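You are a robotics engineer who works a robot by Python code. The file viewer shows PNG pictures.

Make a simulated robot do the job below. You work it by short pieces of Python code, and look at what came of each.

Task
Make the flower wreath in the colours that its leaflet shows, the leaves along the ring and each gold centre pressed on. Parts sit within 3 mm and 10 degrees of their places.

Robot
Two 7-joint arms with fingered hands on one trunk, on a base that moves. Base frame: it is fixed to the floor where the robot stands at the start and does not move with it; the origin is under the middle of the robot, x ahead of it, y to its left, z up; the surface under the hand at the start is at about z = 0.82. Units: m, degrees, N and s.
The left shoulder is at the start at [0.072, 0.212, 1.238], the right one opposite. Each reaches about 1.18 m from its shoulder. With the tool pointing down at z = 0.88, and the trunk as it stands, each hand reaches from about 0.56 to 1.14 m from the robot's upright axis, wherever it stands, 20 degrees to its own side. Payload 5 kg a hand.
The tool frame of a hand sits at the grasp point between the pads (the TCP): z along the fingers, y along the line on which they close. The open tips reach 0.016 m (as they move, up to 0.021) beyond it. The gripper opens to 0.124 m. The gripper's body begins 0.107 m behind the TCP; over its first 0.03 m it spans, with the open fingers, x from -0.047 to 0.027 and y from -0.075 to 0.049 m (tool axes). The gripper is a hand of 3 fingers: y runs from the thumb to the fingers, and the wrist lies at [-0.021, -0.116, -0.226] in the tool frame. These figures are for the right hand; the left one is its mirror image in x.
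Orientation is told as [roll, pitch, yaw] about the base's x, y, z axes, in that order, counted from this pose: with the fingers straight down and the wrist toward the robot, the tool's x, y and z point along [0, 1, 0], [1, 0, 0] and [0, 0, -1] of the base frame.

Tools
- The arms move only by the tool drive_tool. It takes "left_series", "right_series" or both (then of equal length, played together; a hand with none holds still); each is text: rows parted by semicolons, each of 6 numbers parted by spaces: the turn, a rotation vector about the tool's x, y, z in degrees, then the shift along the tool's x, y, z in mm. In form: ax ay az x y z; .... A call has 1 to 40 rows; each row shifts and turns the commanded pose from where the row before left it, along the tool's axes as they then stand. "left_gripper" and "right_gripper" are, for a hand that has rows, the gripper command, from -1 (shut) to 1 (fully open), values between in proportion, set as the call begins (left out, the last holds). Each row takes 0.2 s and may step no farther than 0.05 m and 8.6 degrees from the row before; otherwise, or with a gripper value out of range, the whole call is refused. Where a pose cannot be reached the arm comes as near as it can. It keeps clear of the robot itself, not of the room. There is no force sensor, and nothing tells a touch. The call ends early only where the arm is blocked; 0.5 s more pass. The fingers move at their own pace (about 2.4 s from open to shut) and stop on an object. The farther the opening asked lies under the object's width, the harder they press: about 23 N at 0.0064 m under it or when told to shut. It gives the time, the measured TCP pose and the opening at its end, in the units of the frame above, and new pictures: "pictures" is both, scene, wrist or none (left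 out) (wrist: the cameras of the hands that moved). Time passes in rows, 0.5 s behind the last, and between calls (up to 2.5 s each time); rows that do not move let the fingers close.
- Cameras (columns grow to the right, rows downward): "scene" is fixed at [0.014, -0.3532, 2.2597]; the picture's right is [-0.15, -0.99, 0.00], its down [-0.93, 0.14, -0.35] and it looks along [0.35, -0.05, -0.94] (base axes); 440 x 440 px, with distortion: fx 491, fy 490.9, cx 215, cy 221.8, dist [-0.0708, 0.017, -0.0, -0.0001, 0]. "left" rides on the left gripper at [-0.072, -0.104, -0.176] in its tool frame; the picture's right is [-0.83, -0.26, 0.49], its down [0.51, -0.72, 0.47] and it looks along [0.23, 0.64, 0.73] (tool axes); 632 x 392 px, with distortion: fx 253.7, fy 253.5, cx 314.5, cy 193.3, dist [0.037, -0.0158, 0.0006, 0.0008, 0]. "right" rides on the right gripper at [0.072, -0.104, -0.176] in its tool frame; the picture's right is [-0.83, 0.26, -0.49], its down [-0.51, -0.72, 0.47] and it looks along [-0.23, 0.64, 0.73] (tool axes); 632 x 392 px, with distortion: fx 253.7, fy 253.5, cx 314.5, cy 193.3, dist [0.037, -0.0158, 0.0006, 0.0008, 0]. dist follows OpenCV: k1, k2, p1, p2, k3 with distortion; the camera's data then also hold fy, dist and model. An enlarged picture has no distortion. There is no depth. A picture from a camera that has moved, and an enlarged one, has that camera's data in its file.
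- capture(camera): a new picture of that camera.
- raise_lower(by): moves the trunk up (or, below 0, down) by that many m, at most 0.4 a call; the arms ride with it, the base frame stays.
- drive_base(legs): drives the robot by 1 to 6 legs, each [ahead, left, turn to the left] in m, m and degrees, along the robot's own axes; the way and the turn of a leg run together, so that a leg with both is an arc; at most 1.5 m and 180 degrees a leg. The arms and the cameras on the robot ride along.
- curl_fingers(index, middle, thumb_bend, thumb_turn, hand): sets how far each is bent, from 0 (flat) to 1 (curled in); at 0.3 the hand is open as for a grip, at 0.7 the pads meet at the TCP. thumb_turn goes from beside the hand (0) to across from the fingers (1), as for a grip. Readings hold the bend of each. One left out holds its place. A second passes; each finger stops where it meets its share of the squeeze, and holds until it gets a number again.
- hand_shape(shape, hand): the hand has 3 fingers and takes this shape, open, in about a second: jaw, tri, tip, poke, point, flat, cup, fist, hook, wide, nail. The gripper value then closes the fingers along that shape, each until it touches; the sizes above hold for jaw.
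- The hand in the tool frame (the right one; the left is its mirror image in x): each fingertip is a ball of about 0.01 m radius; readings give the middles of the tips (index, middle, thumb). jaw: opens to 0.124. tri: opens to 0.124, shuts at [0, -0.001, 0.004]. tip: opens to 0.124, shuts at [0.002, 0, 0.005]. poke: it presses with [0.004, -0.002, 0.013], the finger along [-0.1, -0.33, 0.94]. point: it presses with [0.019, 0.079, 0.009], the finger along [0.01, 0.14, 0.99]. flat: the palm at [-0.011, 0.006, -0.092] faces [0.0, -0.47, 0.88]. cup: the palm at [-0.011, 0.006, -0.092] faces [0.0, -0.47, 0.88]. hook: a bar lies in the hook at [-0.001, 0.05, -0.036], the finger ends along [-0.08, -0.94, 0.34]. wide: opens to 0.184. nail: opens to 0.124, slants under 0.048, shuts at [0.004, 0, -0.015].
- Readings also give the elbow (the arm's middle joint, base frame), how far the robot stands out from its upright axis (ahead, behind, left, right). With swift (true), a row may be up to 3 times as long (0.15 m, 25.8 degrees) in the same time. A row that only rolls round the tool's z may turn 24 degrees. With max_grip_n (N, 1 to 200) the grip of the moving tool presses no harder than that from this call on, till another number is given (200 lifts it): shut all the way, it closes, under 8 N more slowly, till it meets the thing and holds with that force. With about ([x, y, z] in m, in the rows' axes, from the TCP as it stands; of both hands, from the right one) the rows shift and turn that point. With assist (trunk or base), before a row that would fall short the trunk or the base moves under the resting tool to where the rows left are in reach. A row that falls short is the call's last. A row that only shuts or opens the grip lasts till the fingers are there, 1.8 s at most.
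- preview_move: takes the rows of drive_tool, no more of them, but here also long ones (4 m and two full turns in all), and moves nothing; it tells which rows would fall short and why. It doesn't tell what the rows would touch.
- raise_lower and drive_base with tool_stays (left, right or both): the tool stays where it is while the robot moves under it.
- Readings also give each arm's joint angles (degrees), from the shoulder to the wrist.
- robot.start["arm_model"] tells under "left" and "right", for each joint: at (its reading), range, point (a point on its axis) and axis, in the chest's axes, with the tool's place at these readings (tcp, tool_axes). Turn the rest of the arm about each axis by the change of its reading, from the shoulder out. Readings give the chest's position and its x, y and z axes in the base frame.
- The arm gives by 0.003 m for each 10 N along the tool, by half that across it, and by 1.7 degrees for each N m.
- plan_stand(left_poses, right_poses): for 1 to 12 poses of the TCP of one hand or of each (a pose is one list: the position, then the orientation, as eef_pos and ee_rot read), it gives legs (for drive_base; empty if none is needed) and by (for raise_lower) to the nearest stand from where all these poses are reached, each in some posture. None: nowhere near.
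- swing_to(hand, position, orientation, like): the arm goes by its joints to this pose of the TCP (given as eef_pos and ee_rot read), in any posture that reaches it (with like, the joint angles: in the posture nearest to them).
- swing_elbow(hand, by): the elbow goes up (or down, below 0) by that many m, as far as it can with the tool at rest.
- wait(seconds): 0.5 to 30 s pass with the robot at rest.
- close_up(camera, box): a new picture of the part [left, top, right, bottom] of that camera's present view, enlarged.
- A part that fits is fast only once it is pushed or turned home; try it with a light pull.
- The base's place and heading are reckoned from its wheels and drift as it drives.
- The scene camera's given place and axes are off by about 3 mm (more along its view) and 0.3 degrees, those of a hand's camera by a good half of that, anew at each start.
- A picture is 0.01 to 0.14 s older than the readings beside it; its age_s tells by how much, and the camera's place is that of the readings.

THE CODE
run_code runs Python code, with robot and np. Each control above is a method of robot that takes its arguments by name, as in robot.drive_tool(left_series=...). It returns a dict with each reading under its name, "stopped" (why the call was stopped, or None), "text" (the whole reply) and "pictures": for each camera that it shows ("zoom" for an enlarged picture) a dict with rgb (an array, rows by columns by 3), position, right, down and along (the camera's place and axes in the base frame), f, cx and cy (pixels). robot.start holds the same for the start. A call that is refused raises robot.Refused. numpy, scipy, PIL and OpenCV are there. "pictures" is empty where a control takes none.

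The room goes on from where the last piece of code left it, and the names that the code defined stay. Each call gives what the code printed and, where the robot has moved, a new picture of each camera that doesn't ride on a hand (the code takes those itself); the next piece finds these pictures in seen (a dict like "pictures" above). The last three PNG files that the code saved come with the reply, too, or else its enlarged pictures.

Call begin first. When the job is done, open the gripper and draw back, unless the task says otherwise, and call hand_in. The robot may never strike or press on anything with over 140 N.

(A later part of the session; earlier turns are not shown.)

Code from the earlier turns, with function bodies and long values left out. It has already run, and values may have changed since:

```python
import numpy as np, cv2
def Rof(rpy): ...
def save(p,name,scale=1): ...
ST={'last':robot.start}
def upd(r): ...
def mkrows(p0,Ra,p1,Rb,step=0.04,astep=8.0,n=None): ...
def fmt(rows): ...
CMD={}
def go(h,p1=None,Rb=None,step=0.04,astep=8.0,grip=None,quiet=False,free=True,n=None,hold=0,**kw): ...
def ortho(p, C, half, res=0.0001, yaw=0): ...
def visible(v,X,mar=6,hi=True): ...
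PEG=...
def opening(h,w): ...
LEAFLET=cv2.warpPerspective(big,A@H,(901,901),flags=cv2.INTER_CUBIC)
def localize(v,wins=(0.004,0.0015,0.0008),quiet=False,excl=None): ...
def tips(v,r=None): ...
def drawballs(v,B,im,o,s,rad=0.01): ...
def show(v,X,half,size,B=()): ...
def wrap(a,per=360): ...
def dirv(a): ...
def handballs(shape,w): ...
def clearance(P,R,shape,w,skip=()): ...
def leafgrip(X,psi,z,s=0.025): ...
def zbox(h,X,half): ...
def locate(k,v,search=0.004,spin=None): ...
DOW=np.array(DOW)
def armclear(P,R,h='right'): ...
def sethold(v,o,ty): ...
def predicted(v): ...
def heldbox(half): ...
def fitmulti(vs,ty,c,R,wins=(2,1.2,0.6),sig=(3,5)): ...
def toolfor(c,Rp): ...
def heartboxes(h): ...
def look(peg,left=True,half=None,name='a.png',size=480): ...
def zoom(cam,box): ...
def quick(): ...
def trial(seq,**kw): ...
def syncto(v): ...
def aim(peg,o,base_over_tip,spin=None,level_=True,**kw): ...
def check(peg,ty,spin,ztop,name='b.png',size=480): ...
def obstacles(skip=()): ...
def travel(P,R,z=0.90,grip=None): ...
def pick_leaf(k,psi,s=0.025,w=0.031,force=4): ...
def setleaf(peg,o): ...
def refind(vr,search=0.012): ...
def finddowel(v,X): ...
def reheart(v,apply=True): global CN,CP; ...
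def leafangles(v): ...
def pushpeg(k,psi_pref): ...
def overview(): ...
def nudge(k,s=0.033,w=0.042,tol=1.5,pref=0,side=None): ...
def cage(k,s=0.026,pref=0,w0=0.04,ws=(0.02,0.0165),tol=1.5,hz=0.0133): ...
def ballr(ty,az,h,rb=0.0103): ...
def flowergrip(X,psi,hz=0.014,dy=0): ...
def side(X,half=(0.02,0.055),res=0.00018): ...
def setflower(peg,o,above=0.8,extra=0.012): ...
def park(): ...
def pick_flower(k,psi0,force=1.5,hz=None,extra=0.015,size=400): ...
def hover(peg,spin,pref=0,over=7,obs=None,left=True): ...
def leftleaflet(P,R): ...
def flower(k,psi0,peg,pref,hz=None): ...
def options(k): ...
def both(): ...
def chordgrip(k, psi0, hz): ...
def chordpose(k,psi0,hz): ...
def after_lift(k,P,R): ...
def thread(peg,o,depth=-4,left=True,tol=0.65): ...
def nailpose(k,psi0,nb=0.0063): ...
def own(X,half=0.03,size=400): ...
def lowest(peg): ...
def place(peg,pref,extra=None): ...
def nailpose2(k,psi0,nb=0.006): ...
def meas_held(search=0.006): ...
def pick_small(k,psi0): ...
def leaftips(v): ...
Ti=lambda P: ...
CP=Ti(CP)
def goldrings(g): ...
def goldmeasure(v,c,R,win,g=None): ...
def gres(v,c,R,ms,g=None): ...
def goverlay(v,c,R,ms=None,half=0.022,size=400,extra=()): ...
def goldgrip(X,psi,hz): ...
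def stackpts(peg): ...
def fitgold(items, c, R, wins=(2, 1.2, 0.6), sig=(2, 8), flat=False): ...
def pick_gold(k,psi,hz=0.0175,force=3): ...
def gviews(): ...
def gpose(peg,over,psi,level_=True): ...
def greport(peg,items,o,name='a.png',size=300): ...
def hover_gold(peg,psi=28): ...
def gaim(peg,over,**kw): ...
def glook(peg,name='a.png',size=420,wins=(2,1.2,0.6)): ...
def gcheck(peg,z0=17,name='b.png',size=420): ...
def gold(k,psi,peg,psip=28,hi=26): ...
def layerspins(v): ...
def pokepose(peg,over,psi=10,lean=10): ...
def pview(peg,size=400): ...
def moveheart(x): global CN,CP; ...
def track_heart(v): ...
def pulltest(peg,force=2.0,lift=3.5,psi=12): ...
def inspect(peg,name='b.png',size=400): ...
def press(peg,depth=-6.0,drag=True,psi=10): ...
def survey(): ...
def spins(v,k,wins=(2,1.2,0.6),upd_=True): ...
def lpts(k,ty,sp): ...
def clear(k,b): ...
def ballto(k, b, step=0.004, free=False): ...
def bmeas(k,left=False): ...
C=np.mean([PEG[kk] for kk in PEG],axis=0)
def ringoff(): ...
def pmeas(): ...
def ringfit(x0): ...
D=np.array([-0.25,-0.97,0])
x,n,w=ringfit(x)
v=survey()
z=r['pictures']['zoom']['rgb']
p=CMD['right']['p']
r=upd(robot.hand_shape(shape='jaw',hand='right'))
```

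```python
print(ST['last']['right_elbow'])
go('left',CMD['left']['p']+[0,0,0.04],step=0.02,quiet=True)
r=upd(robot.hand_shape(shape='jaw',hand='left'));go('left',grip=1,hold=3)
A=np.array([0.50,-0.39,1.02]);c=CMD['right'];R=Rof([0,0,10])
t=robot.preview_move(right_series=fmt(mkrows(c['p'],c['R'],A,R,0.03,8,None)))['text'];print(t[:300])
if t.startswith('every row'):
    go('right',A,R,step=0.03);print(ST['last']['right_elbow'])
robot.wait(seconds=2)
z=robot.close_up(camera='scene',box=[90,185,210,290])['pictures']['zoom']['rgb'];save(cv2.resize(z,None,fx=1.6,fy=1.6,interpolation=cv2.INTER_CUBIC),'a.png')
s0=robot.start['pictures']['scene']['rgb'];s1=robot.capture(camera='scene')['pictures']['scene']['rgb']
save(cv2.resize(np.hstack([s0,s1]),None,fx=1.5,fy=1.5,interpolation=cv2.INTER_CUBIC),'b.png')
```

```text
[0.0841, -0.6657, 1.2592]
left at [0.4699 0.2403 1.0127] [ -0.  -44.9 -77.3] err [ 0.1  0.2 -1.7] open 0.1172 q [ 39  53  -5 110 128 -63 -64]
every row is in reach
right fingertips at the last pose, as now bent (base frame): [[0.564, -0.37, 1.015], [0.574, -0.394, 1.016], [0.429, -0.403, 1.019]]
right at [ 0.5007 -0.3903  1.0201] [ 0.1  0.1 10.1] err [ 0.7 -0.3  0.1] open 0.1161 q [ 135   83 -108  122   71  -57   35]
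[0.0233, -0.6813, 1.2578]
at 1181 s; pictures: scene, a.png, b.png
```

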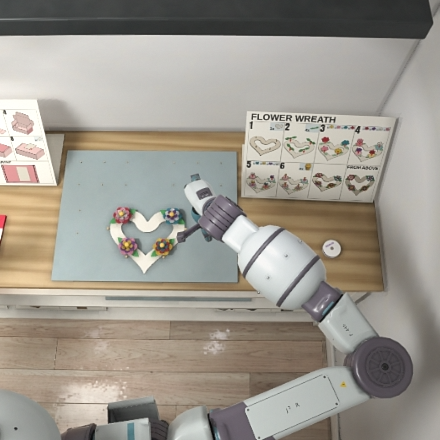

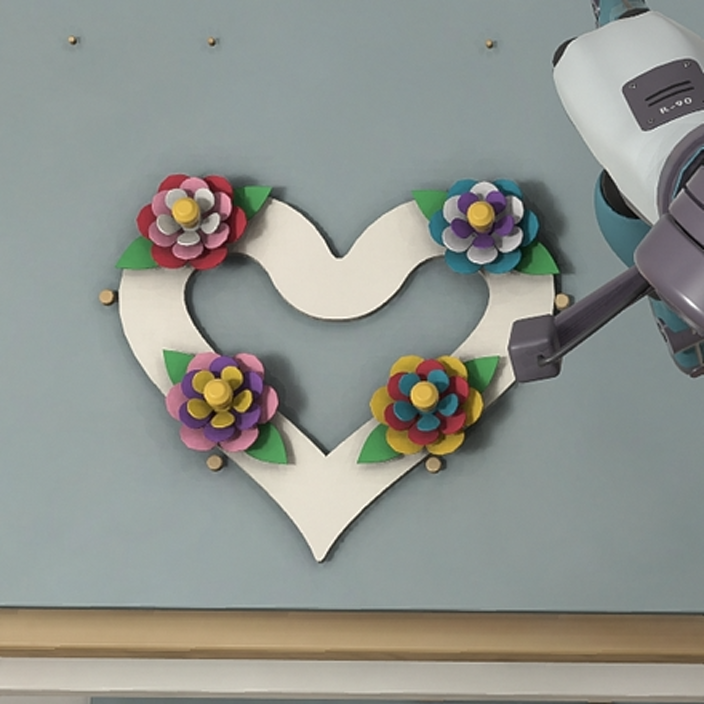

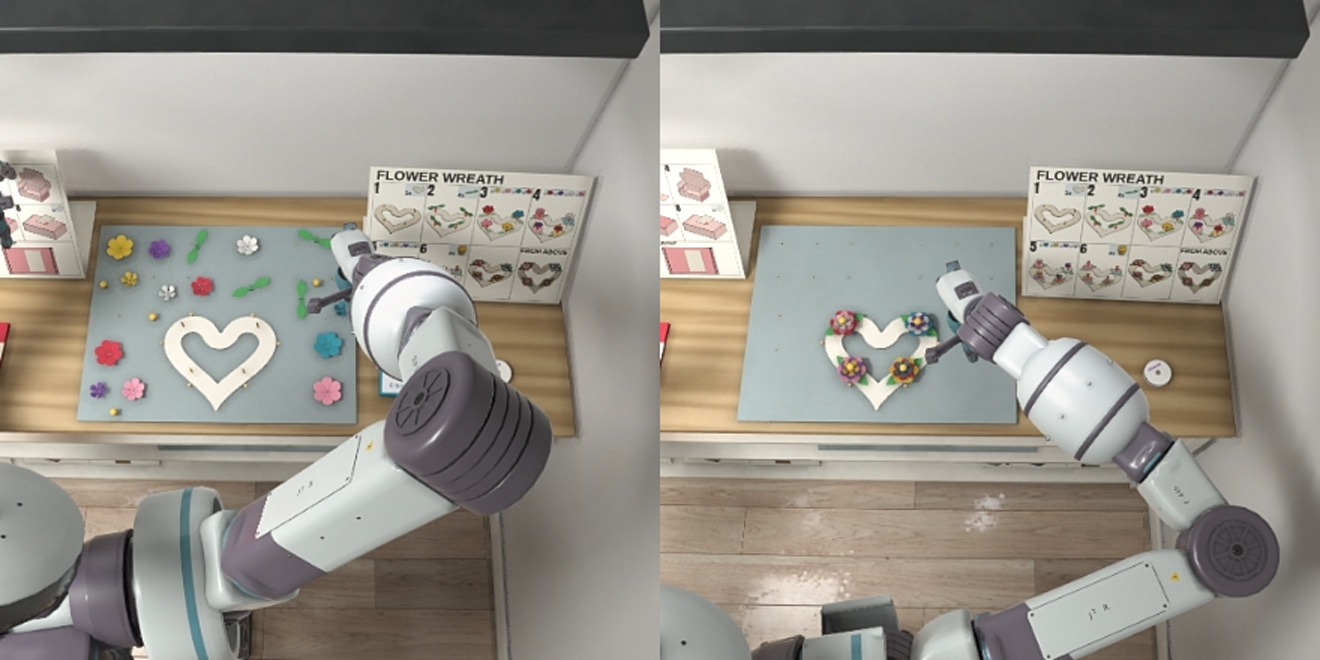

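Request:
hand_in()

```text
Handed in.
```

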